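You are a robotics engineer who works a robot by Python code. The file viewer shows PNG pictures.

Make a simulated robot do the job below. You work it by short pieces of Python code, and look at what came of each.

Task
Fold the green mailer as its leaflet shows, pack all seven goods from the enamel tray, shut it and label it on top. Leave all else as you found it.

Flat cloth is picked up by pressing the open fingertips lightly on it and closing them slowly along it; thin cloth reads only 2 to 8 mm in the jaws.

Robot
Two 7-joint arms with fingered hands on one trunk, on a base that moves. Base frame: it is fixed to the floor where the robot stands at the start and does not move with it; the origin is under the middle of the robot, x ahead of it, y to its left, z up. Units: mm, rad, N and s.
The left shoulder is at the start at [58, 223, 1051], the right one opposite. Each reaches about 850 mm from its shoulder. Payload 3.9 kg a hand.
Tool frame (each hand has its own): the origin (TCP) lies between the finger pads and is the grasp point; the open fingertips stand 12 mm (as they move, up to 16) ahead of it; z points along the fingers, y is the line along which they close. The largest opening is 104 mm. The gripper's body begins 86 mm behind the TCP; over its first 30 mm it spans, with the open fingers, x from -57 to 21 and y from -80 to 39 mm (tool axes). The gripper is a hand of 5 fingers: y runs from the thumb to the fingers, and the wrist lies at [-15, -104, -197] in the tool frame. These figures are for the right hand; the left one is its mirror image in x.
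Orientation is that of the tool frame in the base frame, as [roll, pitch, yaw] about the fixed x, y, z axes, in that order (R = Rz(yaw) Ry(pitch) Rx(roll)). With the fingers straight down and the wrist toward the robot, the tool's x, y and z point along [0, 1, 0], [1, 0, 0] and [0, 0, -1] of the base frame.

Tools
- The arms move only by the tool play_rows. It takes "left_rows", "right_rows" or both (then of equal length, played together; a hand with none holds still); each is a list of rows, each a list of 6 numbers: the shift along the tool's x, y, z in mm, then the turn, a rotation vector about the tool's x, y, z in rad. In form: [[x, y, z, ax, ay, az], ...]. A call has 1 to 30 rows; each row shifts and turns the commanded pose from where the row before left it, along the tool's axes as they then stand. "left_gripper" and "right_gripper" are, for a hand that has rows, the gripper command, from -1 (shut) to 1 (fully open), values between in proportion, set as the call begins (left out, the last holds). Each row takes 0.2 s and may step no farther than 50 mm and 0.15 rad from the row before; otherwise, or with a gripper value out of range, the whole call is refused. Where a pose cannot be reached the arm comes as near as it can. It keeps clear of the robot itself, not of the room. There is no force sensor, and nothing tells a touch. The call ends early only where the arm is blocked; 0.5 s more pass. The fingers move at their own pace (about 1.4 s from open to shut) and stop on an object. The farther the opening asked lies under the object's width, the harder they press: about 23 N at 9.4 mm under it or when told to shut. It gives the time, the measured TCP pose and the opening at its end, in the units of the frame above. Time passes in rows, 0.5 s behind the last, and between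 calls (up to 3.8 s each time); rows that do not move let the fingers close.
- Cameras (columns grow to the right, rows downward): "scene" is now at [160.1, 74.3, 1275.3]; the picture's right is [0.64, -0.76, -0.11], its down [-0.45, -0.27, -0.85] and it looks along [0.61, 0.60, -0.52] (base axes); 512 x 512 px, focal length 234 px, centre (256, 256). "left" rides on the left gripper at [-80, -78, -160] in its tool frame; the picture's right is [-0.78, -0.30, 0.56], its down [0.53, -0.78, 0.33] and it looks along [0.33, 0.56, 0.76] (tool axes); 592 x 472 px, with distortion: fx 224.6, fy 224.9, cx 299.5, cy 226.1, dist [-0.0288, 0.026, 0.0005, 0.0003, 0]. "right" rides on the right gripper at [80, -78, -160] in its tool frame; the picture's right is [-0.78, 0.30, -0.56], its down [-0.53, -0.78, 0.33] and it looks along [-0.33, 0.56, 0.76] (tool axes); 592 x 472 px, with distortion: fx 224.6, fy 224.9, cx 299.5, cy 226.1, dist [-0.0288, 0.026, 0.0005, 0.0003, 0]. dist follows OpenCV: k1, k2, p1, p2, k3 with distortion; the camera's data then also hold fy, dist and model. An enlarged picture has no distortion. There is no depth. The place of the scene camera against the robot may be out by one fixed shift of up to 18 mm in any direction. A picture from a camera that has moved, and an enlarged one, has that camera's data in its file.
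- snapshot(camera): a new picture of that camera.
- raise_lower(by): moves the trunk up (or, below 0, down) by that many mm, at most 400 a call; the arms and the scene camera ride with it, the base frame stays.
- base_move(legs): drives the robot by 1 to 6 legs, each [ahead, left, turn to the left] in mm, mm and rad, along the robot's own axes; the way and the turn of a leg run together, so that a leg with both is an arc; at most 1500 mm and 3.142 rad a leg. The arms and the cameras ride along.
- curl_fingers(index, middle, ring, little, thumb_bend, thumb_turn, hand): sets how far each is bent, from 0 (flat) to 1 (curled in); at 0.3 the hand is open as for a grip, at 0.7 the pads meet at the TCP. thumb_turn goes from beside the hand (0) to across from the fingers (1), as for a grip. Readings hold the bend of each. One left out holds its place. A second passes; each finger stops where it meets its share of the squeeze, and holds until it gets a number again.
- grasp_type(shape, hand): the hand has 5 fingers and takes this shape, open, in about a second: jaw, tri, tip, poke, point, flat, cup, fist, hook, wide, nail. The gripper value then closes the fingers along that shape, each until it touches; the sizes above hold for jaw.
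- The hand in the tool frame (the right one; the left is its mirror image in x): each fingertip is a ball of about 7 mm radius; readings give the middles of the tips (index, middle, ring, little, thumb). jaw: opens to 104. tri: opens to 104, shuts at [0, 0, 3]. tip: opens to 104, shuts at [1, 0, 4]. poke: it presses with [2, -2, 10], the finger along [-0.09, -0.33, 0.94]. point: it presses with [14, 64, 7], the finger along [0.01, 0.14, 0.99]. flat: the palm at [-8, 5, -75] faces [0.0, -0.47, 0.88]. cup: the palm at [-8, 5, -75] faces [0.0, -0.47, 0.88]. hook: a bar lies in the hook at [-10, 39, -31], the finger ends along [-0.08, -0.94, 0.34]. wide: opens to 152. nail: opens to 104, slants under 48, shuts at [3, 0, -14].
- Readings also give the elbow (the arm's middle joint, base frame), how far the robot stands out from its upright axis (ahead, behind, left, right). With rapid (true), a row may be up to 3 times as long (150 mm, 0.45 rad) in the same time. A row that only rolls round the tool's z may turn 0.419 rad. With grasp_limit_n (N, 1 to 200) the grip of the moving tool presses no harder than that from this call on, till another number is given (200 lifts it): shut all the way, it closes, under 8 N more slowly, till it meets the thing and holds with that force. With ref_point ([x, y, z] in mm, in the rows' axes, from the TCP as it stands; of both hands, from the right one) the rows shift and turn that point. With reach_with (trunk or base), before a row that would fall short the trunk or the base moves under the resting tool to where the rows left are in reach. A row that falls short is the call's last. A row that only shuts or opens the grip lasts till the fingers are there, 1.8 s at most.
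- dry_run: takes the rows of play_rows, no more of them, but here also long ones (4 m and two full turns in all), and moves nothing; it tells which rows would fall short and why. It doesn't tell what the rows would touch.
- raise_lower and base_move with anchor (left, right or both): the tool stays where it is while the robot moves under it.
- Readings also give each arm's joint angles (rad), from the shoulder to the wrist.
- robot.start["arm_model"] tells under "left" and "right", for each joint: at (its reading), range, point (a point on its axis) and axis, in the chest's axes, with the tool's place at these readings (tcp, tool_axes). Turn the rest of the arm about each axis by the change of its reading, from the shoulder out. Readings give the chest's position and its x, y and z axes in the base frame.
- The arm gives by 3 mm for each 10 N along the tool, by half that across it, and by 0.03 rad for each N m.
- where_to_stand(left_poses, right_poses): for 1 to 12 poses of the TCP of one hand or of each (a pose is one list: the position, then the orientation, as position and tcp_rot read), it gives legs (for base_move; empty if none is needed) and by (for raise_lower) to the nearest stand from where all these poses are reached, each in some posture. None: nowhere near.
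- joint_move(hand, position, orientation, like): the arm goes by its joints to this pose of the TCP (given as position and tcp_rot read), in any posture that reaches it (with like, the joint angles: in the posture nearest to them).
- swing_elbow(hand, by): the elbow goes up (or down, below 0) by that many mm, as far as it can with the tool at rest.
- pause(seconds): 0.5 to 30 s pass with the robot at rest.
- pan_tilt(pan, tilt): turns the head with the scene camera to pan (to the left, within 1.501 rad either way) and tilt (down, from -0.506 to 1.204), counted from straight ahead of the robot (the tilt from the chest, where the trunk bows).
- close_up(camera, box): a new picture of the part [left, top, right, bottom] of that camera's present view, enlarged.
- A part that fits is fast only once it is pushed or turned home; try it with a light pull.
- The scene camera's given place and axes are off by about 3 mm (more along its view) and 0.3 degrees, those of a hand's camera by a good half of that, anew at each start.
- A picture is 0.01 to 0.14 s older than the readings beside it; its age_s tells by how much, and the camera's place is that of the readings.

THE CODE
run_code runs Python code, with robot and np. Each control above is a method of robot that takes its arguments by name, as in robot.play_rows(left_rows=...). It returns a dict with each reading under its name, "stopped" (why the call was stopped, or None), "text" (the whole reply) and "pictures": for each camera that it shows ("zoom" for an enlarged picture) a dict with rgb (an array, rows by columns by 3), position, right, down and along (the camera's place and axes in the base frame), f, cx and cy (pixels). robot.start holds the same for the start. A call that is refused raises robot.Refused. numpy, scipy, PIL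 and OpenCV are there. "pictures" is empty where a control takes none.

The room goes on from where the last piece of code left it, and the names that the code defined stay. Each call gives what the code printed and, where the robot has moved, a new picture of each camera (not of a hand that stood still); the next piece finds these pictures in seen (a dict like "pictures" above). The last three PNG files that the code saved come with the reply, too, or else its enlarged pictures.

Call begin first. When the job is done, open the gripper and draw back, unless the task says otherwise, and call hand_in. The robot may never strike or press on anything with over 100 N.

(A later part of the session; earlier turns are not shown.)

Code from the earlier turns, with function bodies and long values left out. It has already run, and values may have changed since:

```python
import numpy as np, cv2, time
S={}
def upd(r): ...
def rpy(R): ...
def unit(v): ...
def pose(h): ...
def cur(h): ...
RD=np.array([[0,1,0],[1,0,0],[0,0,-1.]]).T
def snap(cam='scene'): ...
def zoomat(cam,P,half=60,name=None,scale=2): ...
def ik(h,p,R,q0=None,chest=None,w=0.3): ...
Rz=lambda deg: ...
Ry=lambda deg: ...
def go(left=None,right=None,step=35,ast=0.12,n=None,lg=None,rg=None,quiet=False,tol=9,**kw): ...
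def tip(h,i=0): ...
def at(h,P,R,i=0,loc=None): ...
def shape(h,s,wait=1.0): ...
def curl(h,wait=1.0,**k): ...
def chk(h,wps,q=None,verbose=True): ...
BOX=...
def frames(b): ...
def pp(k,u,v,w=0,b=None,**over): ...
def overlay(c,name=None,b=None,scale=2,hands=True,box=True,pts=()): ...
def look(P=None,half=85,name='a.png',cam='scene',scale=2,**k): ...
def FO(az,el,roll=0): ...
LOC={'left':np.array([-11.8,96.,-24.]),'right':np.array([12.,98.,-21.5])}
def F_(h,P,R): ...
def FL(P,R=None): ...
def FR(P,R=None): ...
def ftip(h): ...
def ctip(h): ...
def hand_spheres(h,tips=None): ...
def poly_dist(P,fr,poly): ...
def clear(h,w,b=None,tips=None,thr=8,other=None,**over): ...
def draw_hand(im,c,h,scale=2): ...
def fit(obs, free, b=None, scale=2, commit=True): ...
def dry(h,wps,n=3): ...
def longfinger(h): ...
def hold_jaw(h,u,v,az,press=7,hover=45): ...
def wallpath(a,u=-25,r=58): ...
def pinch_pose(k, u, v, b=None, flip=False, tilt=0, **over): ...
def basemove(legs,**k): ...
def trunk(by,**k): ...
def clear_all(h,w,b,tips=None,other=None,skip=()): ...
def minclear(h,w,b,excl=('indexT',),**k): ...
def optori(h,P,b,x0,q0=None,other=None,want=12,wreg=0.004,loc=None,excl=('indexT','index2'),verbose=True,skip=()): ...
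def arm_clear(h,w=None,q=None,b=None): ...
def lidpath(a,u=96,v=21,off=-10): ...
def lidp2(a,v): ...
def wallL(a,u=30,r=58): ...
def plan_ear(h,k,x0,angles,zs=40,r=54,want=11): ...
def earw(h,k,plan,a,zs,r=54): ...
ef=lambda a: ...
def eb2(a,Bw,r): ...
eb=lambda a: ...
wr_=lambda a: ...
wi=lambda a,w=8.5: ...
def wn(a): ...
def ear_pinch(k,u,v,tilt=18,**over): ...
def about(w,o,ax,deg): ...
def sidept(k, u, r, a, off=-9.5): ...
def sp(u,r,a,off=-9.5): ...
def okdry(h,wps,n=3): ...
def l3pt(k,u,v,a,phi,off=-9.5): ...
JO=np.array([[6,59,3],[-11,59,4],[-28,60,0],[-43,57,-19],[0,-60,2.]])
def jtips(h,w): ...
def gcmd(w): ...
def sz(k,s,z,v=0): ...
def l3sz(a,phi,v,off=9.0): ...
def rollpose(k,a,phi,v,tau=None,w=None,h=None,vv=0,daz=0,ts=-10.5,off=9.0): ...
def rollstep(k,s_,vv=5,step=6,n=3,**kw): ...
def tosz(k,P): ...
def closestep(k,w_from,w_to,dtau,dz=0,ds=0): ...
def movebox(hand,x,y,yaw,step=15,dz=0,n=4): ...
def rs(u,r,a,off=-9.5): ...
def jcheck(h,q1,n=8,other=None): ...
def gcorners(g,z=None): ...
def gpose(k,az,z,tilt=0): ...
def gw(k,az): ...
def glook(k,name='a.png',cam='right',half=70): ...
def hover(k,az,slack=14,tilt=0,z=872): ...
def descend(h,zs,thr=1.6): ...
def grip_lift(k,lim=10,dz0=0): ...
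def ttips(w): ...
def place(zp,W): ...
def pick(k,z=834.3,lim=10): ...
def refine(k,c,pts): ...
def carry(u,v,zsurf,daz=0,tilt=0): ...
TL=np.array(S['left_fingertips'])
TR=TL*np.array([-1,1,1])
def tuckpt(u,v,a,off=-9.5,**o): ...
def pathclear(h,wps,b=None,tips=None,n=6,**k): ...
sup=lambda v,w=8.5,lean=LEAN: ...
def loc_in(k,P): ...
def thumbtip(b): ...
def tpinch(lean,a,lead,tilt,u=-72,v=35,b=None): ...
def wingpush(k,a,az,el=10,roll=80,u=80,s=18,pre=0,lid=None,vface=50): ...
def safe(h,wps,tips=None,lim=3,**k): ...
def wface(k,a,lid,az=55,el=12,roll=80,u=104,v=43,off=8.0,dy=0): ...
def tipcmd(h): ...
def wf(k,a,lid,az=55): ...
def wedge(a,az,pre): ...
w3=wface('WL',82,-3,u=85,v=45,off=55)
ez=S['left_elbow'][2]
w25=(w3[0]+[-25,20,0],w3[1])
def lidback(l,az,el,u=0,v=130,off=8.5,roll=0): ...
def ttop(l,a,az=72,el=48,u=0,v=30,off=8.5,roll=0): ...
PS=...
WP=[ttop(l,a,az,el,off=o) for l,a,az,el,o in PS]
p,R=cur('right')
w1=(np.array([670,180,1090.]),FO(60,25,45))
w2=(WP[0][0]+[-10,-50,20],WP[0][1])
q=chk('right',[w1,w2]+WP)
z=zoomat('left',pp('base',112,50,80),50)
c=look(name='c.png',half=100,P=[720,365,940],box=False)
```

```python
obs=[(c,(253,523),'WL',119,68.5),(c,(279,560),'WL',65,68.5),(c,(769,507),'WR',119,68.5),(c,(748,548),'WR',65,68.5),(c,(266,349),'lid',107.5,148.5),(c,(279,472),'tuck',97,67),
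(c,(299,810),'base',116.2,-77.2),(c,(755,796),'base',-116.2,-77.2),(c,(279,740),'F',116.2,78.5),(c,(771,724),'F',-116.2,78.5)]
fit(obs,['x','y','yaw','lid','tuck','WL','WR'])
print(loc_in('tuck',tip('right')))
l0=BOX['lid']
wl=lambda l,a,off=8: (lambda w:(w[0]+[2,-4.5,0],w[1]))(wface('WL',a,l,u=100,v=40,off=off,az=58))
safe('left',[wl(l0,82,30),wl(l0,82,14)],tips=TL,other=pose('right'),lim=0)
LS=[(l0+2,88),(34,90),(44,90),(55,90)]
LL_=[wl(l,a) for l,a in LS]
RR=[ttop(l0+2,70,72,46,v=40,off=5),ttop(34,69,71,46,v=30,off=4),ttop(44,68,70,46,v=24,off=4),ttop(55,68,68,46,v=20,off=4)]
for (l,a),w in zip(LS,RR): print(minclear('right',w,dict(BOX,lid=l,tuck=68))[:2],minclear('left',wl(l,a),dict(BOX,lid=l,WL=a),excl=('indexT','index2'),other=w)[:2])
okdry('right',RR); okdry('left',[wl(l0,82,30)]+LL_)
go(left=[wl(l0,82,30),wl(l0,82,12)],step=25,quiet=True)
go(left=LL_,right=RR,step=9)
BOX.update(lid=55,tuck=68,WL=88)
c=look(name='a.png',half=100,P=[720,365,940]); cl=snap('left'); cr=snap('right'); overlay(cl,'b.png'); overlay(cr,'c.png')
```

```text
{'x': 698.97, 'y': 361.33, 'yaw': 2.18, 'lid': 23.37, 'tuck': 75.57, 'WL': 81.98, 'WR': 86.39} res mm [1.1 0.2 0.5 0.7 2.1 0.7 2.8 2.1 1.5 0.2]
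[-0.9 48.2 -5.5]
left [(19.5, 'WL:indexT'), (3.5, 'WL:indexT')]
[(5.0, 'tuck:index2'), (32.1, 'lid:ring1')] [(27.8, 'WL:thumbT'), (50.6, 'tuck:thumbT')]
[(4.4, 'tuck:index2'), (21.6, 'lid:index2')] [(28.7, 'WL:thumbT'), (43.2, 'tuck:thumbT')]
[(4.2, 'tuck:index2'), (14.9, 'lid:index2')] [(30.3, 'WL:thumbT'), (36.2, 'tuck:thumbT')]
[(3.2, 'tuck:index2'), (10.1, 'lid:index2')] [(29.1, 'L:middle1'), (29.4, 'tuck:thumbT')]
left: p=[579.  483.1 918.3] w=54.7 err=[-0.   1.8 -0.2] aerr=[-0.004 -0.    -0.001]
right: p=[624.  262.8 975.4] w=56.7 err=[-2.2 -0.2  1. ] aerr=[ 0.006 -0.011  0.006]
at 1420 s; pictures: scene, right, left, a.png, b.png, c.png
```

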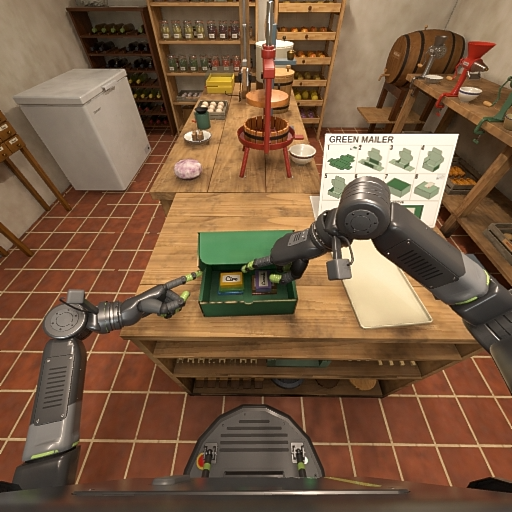

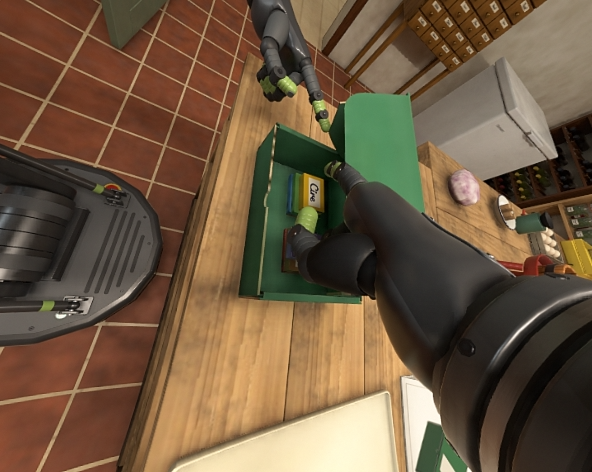

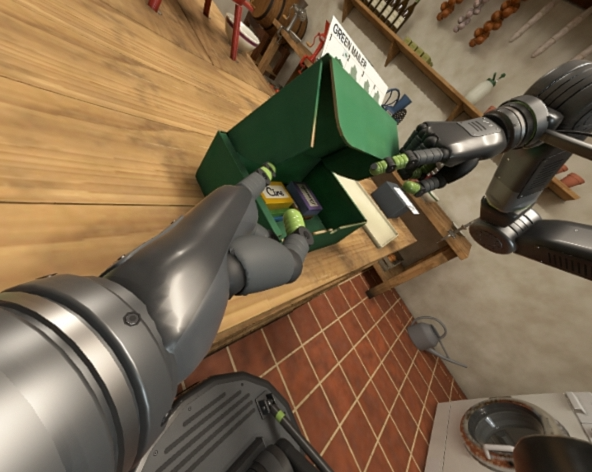

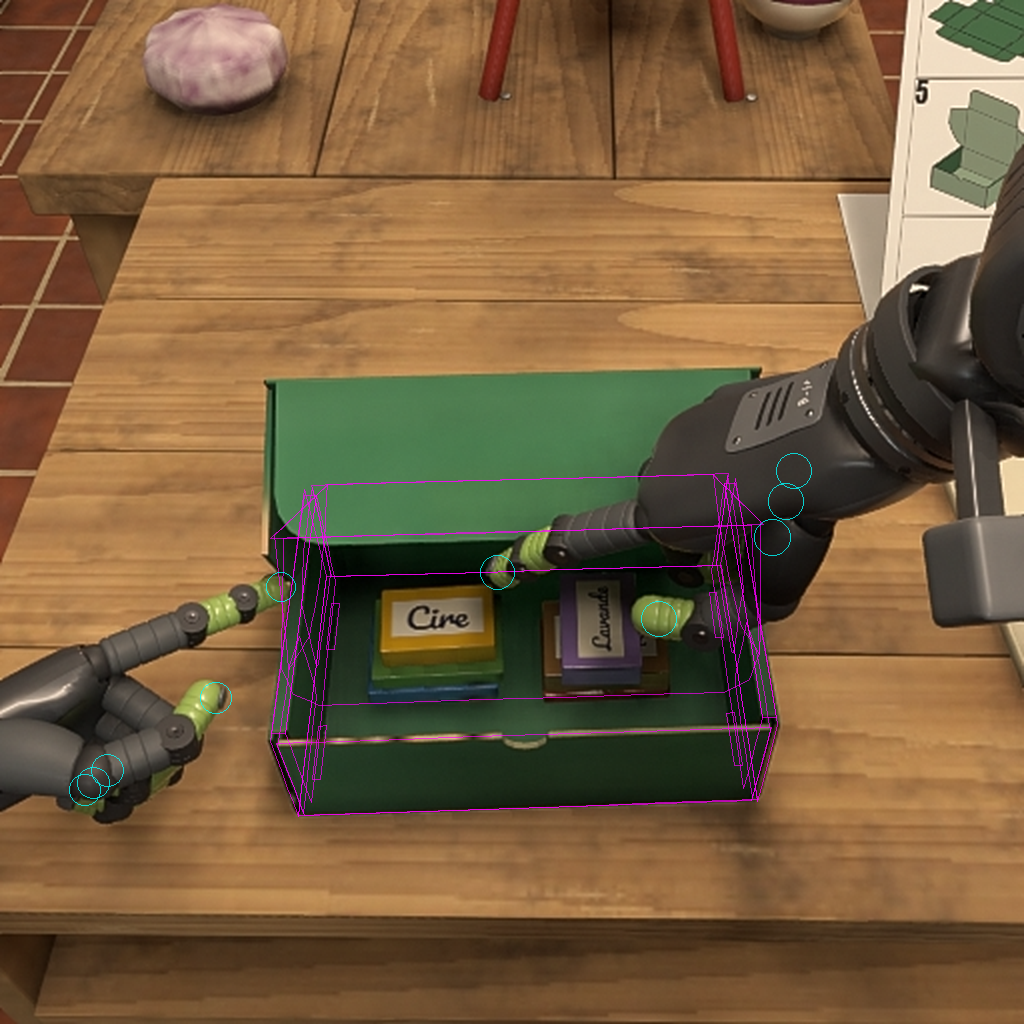

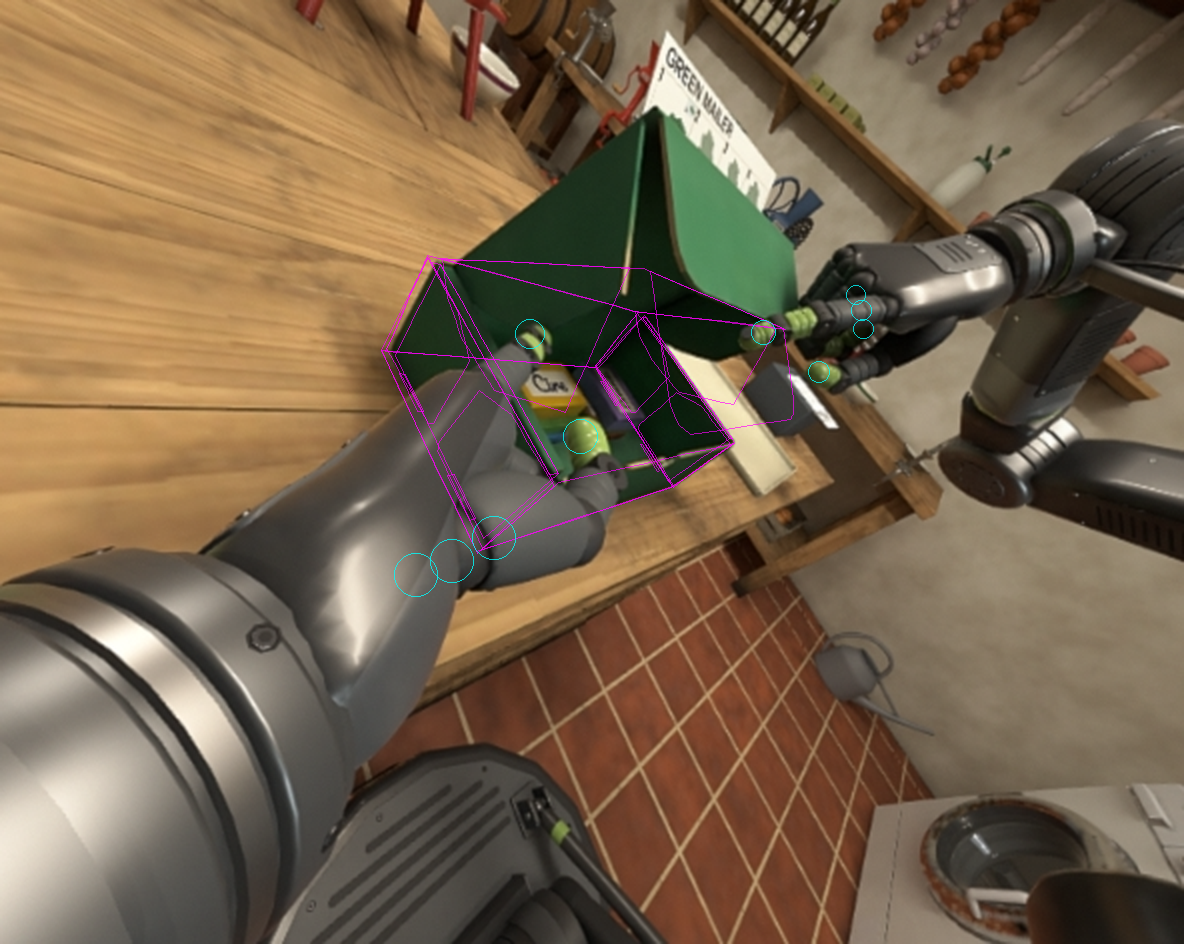

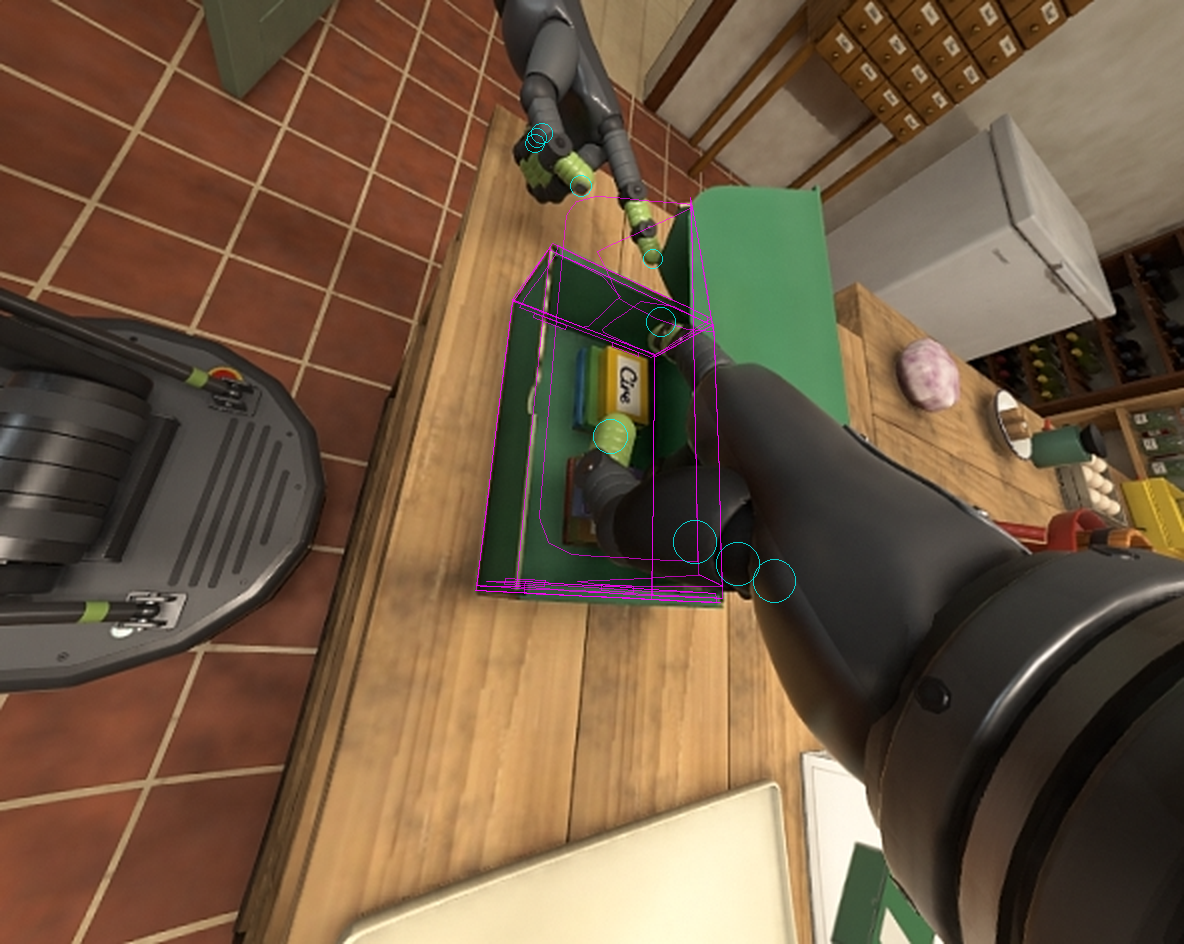

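```python
upd(robot.pause(seconds=0.5))
z=zoomat('left',pp('base',112,55,82),45); overlay(z,'a.png',box=False,hands=False)
z=zoomat('left',pp('base',-112,50,82),35); overlay(z,'b.png',box=False,hands=False)
c=look(name='c.png',half=100,P=[720,365,940],box=False)
```

```text
at 1421 s; pictures: scene, a.png, b.png, c.png
```

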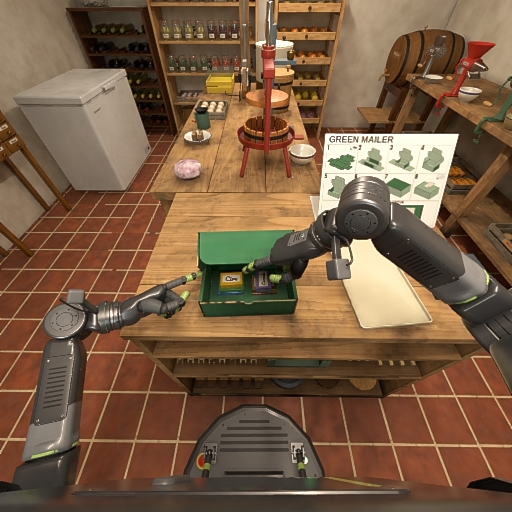

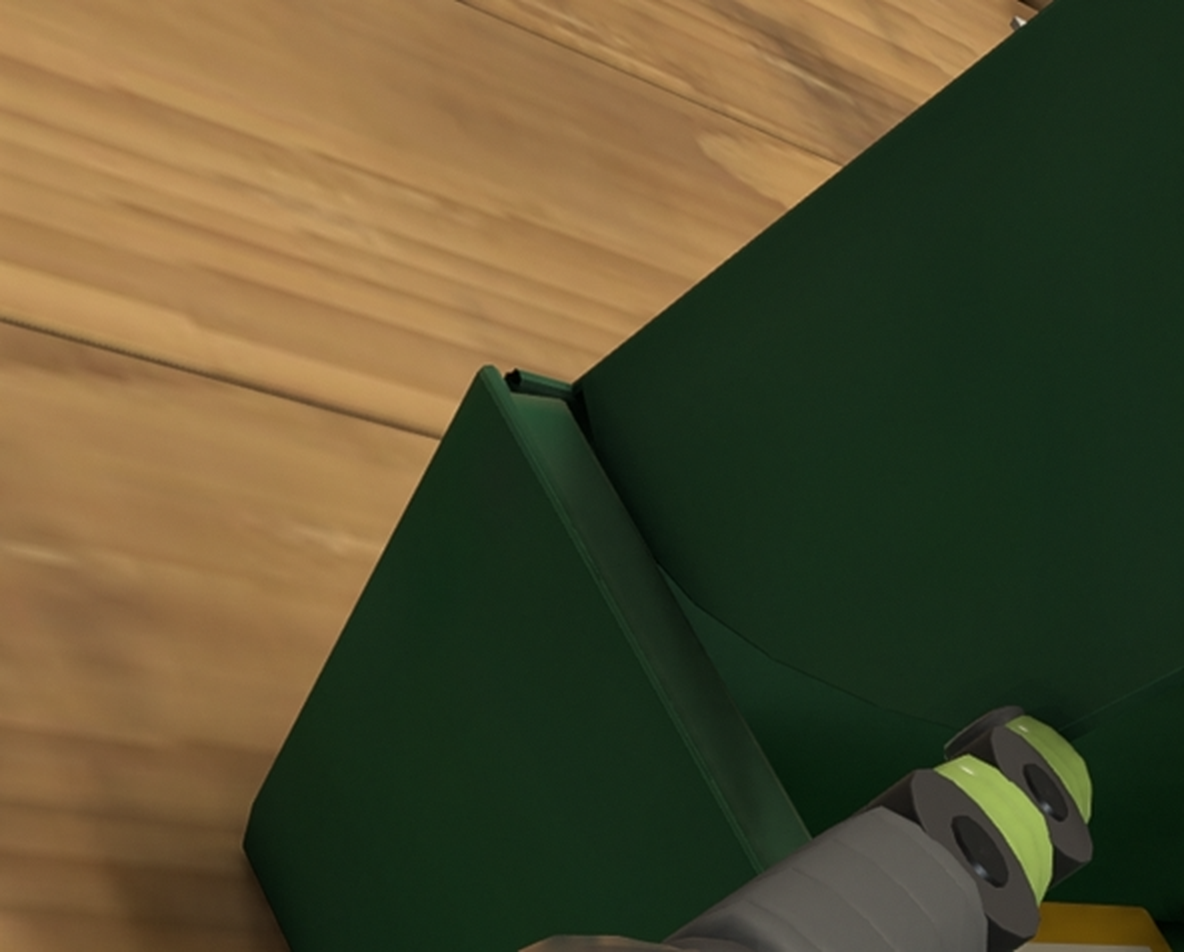

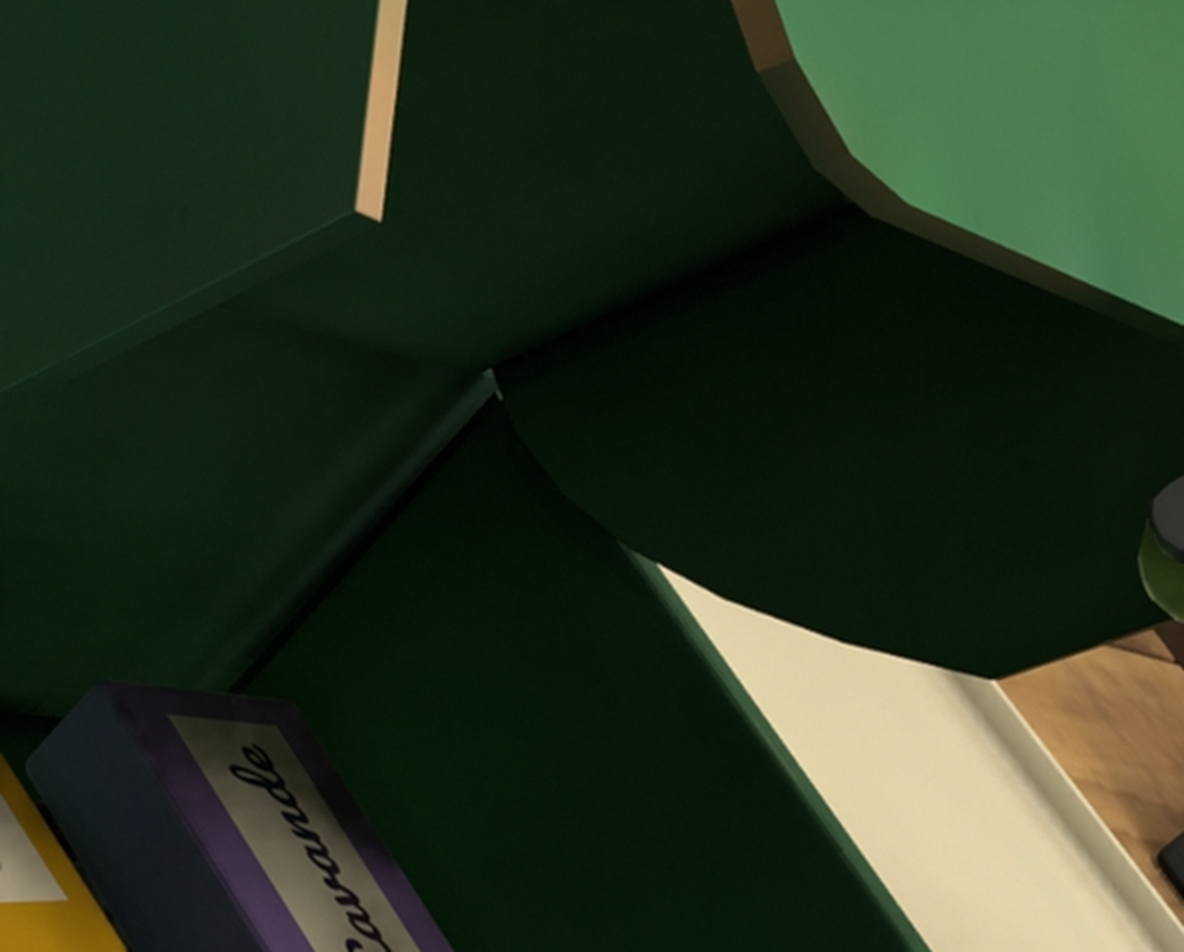

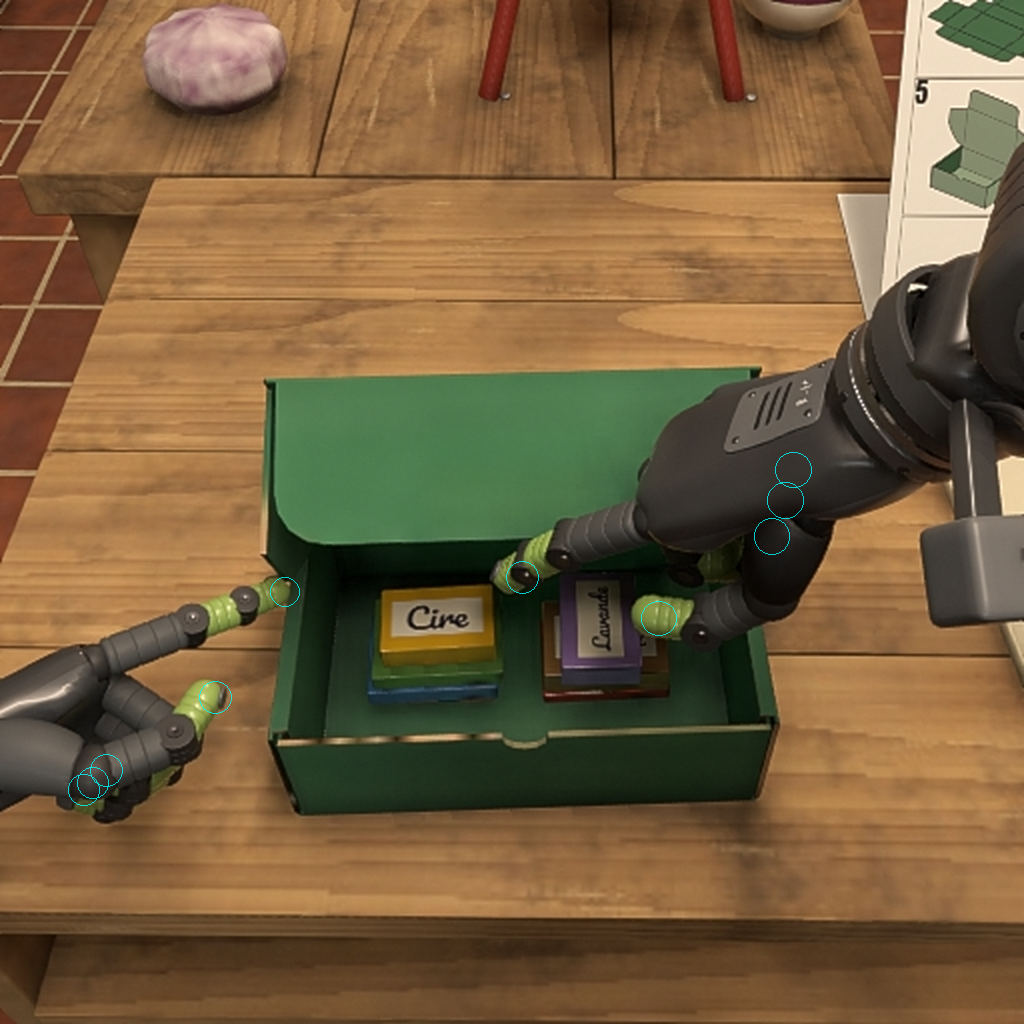

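```python
pl,Rl=cur('left'); pr,Rr=cur('right')
wl_=[(pl+[0,30,0],Rl),(pl+[0,60,30],Rl)]; wr_=[(pr+[-30,0,35],Rr),(pr+[-30,-50,110],Rr)]
okdry('right',wr_); okdry('left',wl_)
go(left=wl_,right=wr_,step=15)
c=look(name='a.png',half=100,P=[720,365,940],box=False); cl=snap('left'); cr=snap('right'); overlay(cl,'b.png',box=False); overlay(cr,'c.png',box=False)
```

```text
left: p=[580.9 544.2 948.6] w=52.9 err=[2.  2.9 0.1] aerr=[-0.004 -0.    -0.001]
right: p=[ 594.4  213.6 1084.6] w=50.3 err=[-1.8  0.6  0.2] aerr=[-0.003 -0.006  0.004]
at 1424 s; pictures: scene, right, left, a.png, b.png, c.png
```

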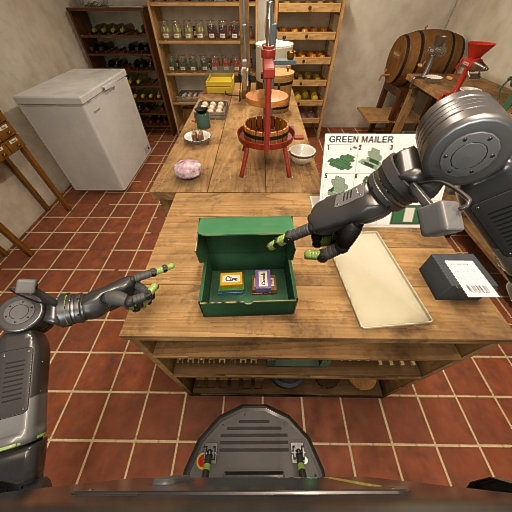

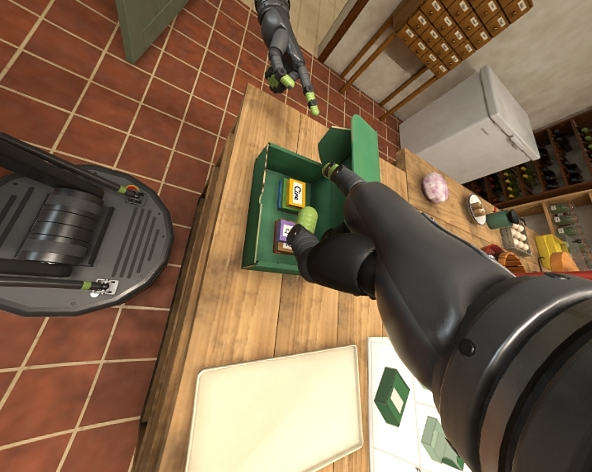

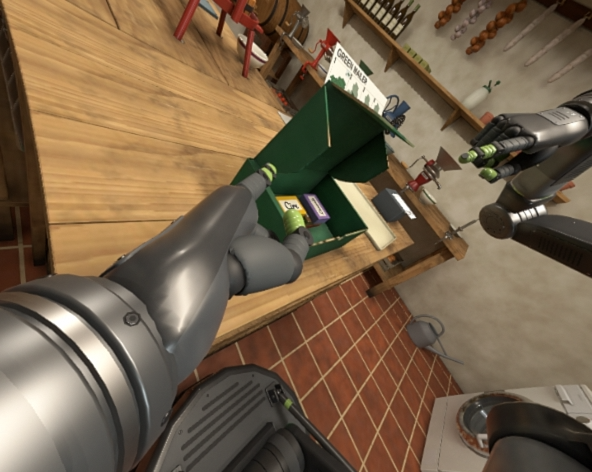

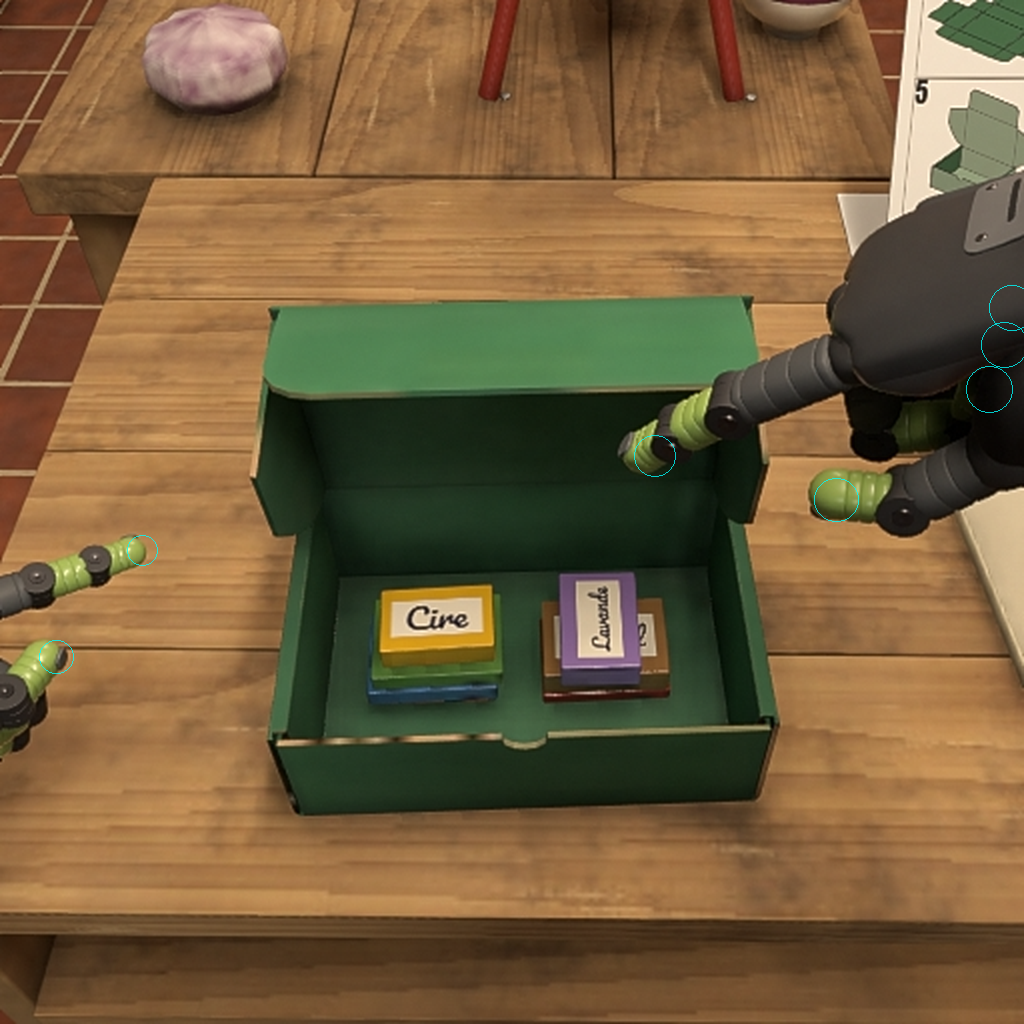

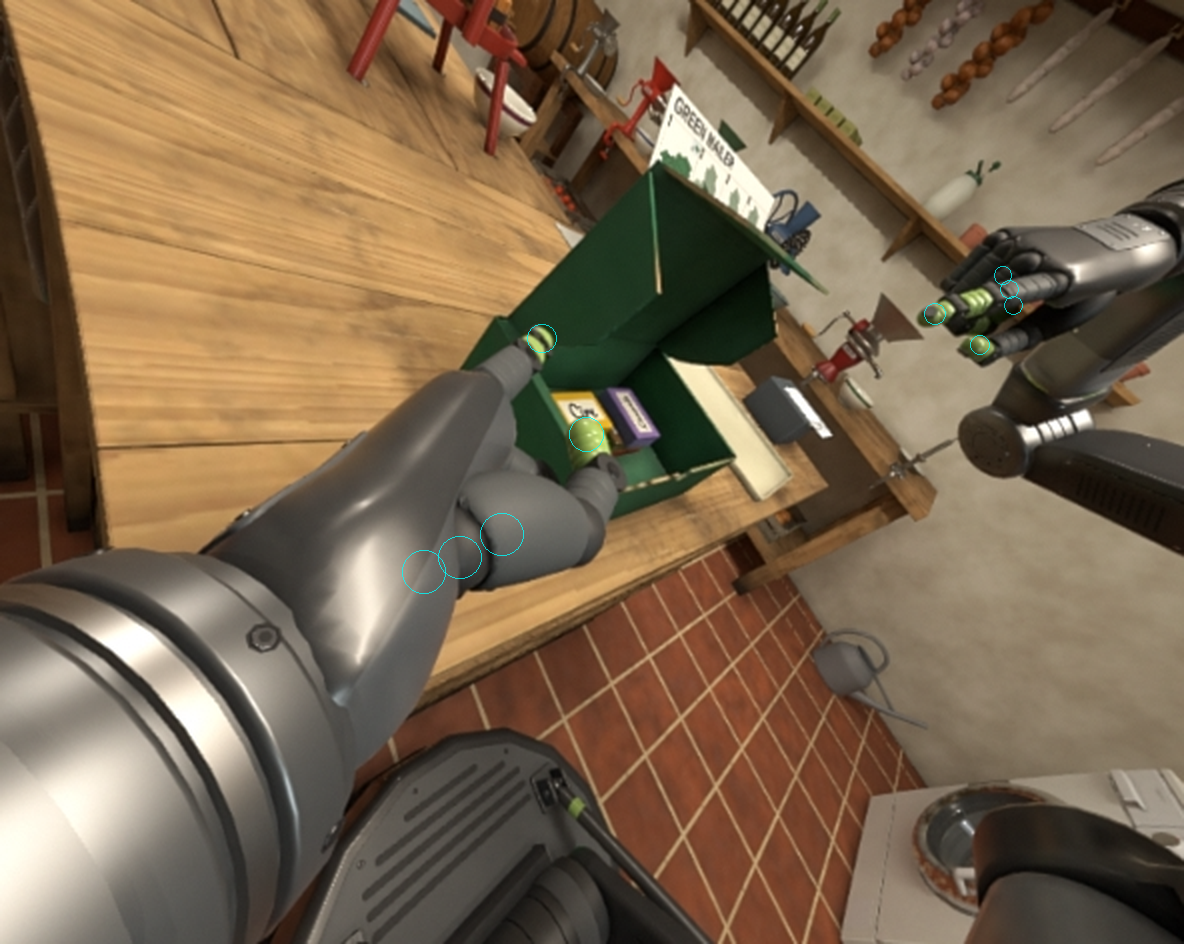

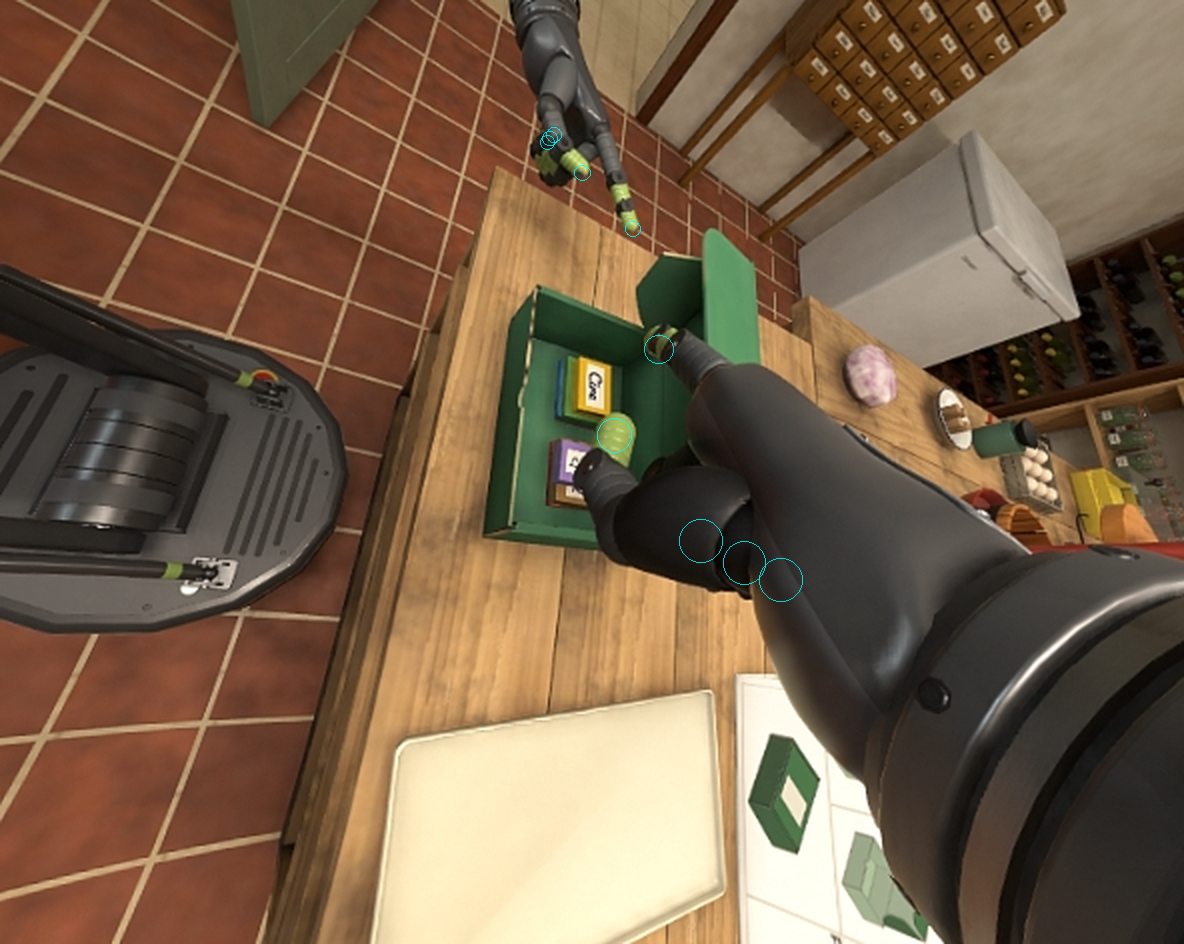

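```python
obs=[(c,(253,478),'WL',119,68.5),(c,(274,534),'WL',65,68.5),(c,(767,461),'WR',119,68.5),(c,(752,522),'WR',65,68.5),(c,(270,308),'lid',107.5,148.5),(c,(752,296),'lid',-107.5,148.5),(c,(271,386),'tuck',97,67),
(c,(299,813),'base',116.2,-77.2),(c,(755,798),'base',-116.2,-77.2),(c,(279,743),'F',116.2,78.5),(c,(771,727),'F',-116.2,78.5),(cl,(660,293),'WL',119,68.5),(cl,(776,337),'WR',119,68.5),(cl,(822,289),'tuck',-97,67),(cr,(707,232),'tuck',97,67),(cr,(485,536),'base',-119,-77.2)]
fit(obs,['x','y','yaw','lid','tuck','WL','WR'])
CL=180-BOX['B']   # lid angle when shut
def grip(l,u=10,gap=8.5,low=13,toff=9.5):
    Fp=pp('B',u,76.5-low,-gap); o,e,d,n=frames(dict(BOX,lid=l))['lid']
    a=o+u*e-toff*n-Fp; b=a@d; v=-b+np.sqrt(b*b-a@a+119.2**2); T=o+u*e+v*d-toff*n
    y=unit(Fp-T); x=e; z=np.cross(x,y); R=np.stack([x,y,z],1)
    return (Fp-R@np.array([0,59.2,3.]),R),v
def thumbpush(l,v,pitch,u=10,toff=9.5):
    R=Rz(BOX['yaw'])@Ry(pitch)@RD; return (pp('lid',u,v,-toff,lid=l)-R@JO[4],R)
q=np.array([1.4,.4,-1.1,1.5,.8,-1.6,.8])
for l,v,pt in [(6,135,25),(20,132,28),(33,122,35),(44,112,42)]:
    w=thumbpush(l,v,pt); q,e=ik('right',*w,q); print(l,w[0].round(),'%.1f'%e,q.round(2),minclear('right',w,dict(BOX,lid=max(l,12)),tips=JO,excl=('thumbT',)))
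for l in (52,60,70,82,CL):
    w,v=grip(l); q,e=ik('right',*w,q); print(l,'v %.0f'%v,w[0].round(),'%.1f'%e,q.round(2),minclear('right',w,dict(BOX,lid=l),tips=JO,excl=('thumbT','indexT','middleT','ringT'))[:2])
def tpush(l,a,v=57,az=-35,el=2,off=8,u=0): return at('left',pp('tuck',u,v,-off,lid=l,tuck=a),FO(az+BOX['yaw'],el,0),loc=LOC['left'])
q=np.array([0.2,.6,-.7,2.2,0,-.6,.7])
for l,a in [(52,68),(56,85),(61,98),(66,101)]:
    w=tpush(l,a); q,e=ik('left',*w,q); b=dict(BOX,lid=l,tuck=a)
    print(l,a,w[0].round(),'%.1f'%e,q.round(2),minclear('left',w,b,tips=TL,excl=('indexT','index2'))[:2],'tip',loc_in('base',pp('tuck',0,72,b=b))[1:],'finger',loc_in('base',w[0]+w[1]@LOC['left'])[1:])
```

```text
{'x': 699.49, 'y': 361.7, 'yaw': 2.37, 'lid': 14.49, 'tuck': 68.62, 'WL': 83.25, 'WR': 85.73} res mm [0.9 2.3 0.6 0.5 2.3 2.6 3.  2.9 2.2 1.4 0.5 4.7 3.9 3.  0.8 0.6]
6 [ 844.  378. 1010.] 0.0 [ 1.51 -0.17 -1.14  0.54  1.02 -1.55  0.61] [(19.7, 'lid:thumb2'), (20.6, 'tuck:thumb2'), (91.9, 'WL:thumb2')]
20 [ 810.  376. 1001.] 0.0 [ 1.44 -0.08 -1.14  0.78  1.04 -1.66  0.73] [(7.0, 'lid:thumb2'), (9.7, 'tuck:thumb2'), (89.0, 'WL:thumb2')]
33 [783. 375. 977.] 0.0 [ 1.39 -0.08 -1.13  0.78  1.08 -1.71  0.74] [(8.9, 'lid:thumb2'), (19.6, 'tuck:thumb2'), (55.7, 'B:middleT')]
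44 [765. 374. 952.] 0.0 [ 1.36 -0.11 -1.13  0.69  1.12 -1.74  0.69] [(9.8, 'lid:thumb2'), (19.0, 'B:middleT'), (30.9, 'tuck:thumb2')]
52 v 104 [754. 374. 931.] 0.0 [ 1.37 -0.23 -1.12  0.4   1.14 -1.75  0.55] [(3.9, 'B:middle2'), (5.3, 'lid:middle2')]
60 v 104 [748. 374. 927.] 0.0 [ 1.28 -0.07 -1.13  0.8   1.1  -1.74  0.75] [(3.0, 'B:middle2'), (4.3, 'lid:index2')]
70 v 105 [742. 373. 920.] 0.0 [ 1.22  0.03 -1.16  1.09  1.01 -1.7   0.89] [(1.8, 'B:middle2'), (3.0, 'lid:index2')]
82 v 107 [736. 373. 910.] 0.0 [ 1.16  0.12 -1.2   1.35  0.87 -1.64  1.03] [(0.3, 'B:middle2'), (0.7, 'lid:middle2')]
94.59 v 110 [732. 373. 899.] 0.0 [ 1.11  0.19 -1.26  1.55  0.67 -1.58  1.17] [(-2.4, 'B:middle2'), (-2.4, 'lid:middle2')]
52 68 [573. 402. 904.] 0.0 [-0.18  0.68 -0.67  2.41 -0.27 -0.62  0.67] [(19.3, 'tuck:little1'), (52.9, 'F:ring1')] tip [-91.  145.9] finger [-80.9 159.5]
56 85 [576. 402. 878.] 0.0 [-0.21  0.65 -0.66  2.33 -0.32 -0.53  0.68] [(23.6, 'tuck:little1'), (32.7, 'F:ring1')] tip [-82.4 116.7] finger [-77.8 133.1]
61 98 [581. 402. 855.] 0.0 [-0.22  0.63 -0.65  2.25 -0.34 -0.45  0.69] [(20.6, 'F:little1'), (28.5, 'tuck:little1')] tip [-71.5  93.5] finger [-72.2 110.5]
66 101 [582. 402. 840.] 0.0 [-0.24  0.61 -0.64  2.2  -0.37 -0.41  0.7 ] [(19.7, 'F:little1'), (30.9, 'tuck:little1')] tip [-68.8  78.7] finger [-71.9  95.4]
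at 1424 s; pictures: none, as the robot has not moved
```

```python
UG=-22
shape('right','jaw',1.0); go(right=cur('right'),rg=1,n=6,quiet=True); print(S['right_fingertips'])
t0=thumbpush(5,135,18,u=UG)
w1=(np.array([700,200,1130.]),Rz(25)@Ry(8)@RD); w2=(t0[0]+[-12,-25,95],t0[1])
TPs=[thumbpush(l,v,pt,u=UG) for l,v,pt in [(15,134,20),(26,130,26),(36,122,32),(45,113,40)]]
q=chk('right',[w1,w2,t0]+TPs+[grip(l,u=UG)[0] for l in (53,60,70)])
safe('right',[w1,w2,t0],tips=JO)
l0=BOX['lid']
safe('left',[wl(l0,83,40),wl(l0,83,16)],tips=TL)
go(right=[w1,w2,t0],left=[wl(l0,83,40),wl(l0,83,16)],step=28); print(S['right_joint angles'],S['right_elbow'])
c=look(name='a.png',half=110,P=[740,365,960]); overlay(snap('right'),'b.png')
```

```text
[[6.1, 58.8, 3.1], [-10.8, 58.5, 4.5], [-28.2, 59.3, -0.4], [-42.4, 57.1, -19.0], [-0.7, -59.4, 2.5]]
right [ 700.  200. 1130.] err 0.0 [ 1.3   0.61 -0.75  1.92  1.19 -1.87  0.59] margin 0.14 elbow [ 535.  -56. 1147.]
right [ 838.  321. 1111.] err 0.0 [ 1.58  0.07 -1.06  0.95  1.02 -1.73  0.7 ] margin 0.28 elbow [ 593.  114. 1218.]
right [ 850.  346. 1016.] err 0.0 [ 1.44  0.02 -1.13  0.89  0.94 -1.56  0.72] margin 0.42 elbow [ 590.  132. 1172.]
right [ 826.  345. 1013.] err 0.0 [ 1.41  0.06 -1.12  1.01  0.96 -1.63  0.78] margin 0.38 elbow [ 589.  118. 1163.]
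right [800. 344. 998.] err 0.0 [ 1.38  0.07 -1.12  1.03  1.01 -1.69  0.8 ] margin 0.31 elbow [ 588.  116. 1152.]
right [780. 343. 977.] err 0.0 [ 1.34  0.06 -1.11  1.    1.05 -1.73  0.79] margin 0.27 elbow [ 585.  119. 1141.]
right [765. 342. 953.] err 0.0 [ 1.32  0.01 -1.11  0.88  1.1  -1.77  0.73] margin 0.24 elbow [ 583.  134. 1133.]
right [754. 342. 931.] err 0.0 [ 1.32 -0.08 -1.11  0.63  1.14 -1.79  0.61] margin 0.21 elbow [ 581.  164. 1134.]
right [750. 342. 927.] err 0.0 [ 1.26  0.02 -1.11  0.9   1.1  -1.77  0.74] margin 0.24 elbow [ 578.  131. 1115.]
right [744. 342. 920.] err 0.0 [ 1.2   0.12 -1.13  1.17  1.01 -1.72  0.87] margin 0.29 elbow [ 572.  100. 1096.]
right [(33.6, 'tuck:middleT'), (64.6, 'lid:indexT'), (23.6, 'lid:thumbT')]
left [(29.6, 'WL:indexT'), (5.6, 'WL:indexT')]
left: p=[628.5 499.1 979. ] w=52.9 err=[1.9 3.1 1.4] aerr=[-0.005  0.    -0.004]
right: p=[ 850.2  346.5 1018.4] w=97.1 err=[0.4 0.6 1.9] aerr=[-0.002 -0.005  0.001]
[1.459, 0.049, -1.196, 0.929, 1.007, -1.541, 0.757] [487.7, 359.1, 1179.3]
at 1436 s; pictures: scene, right, left, a.png, b.png
```

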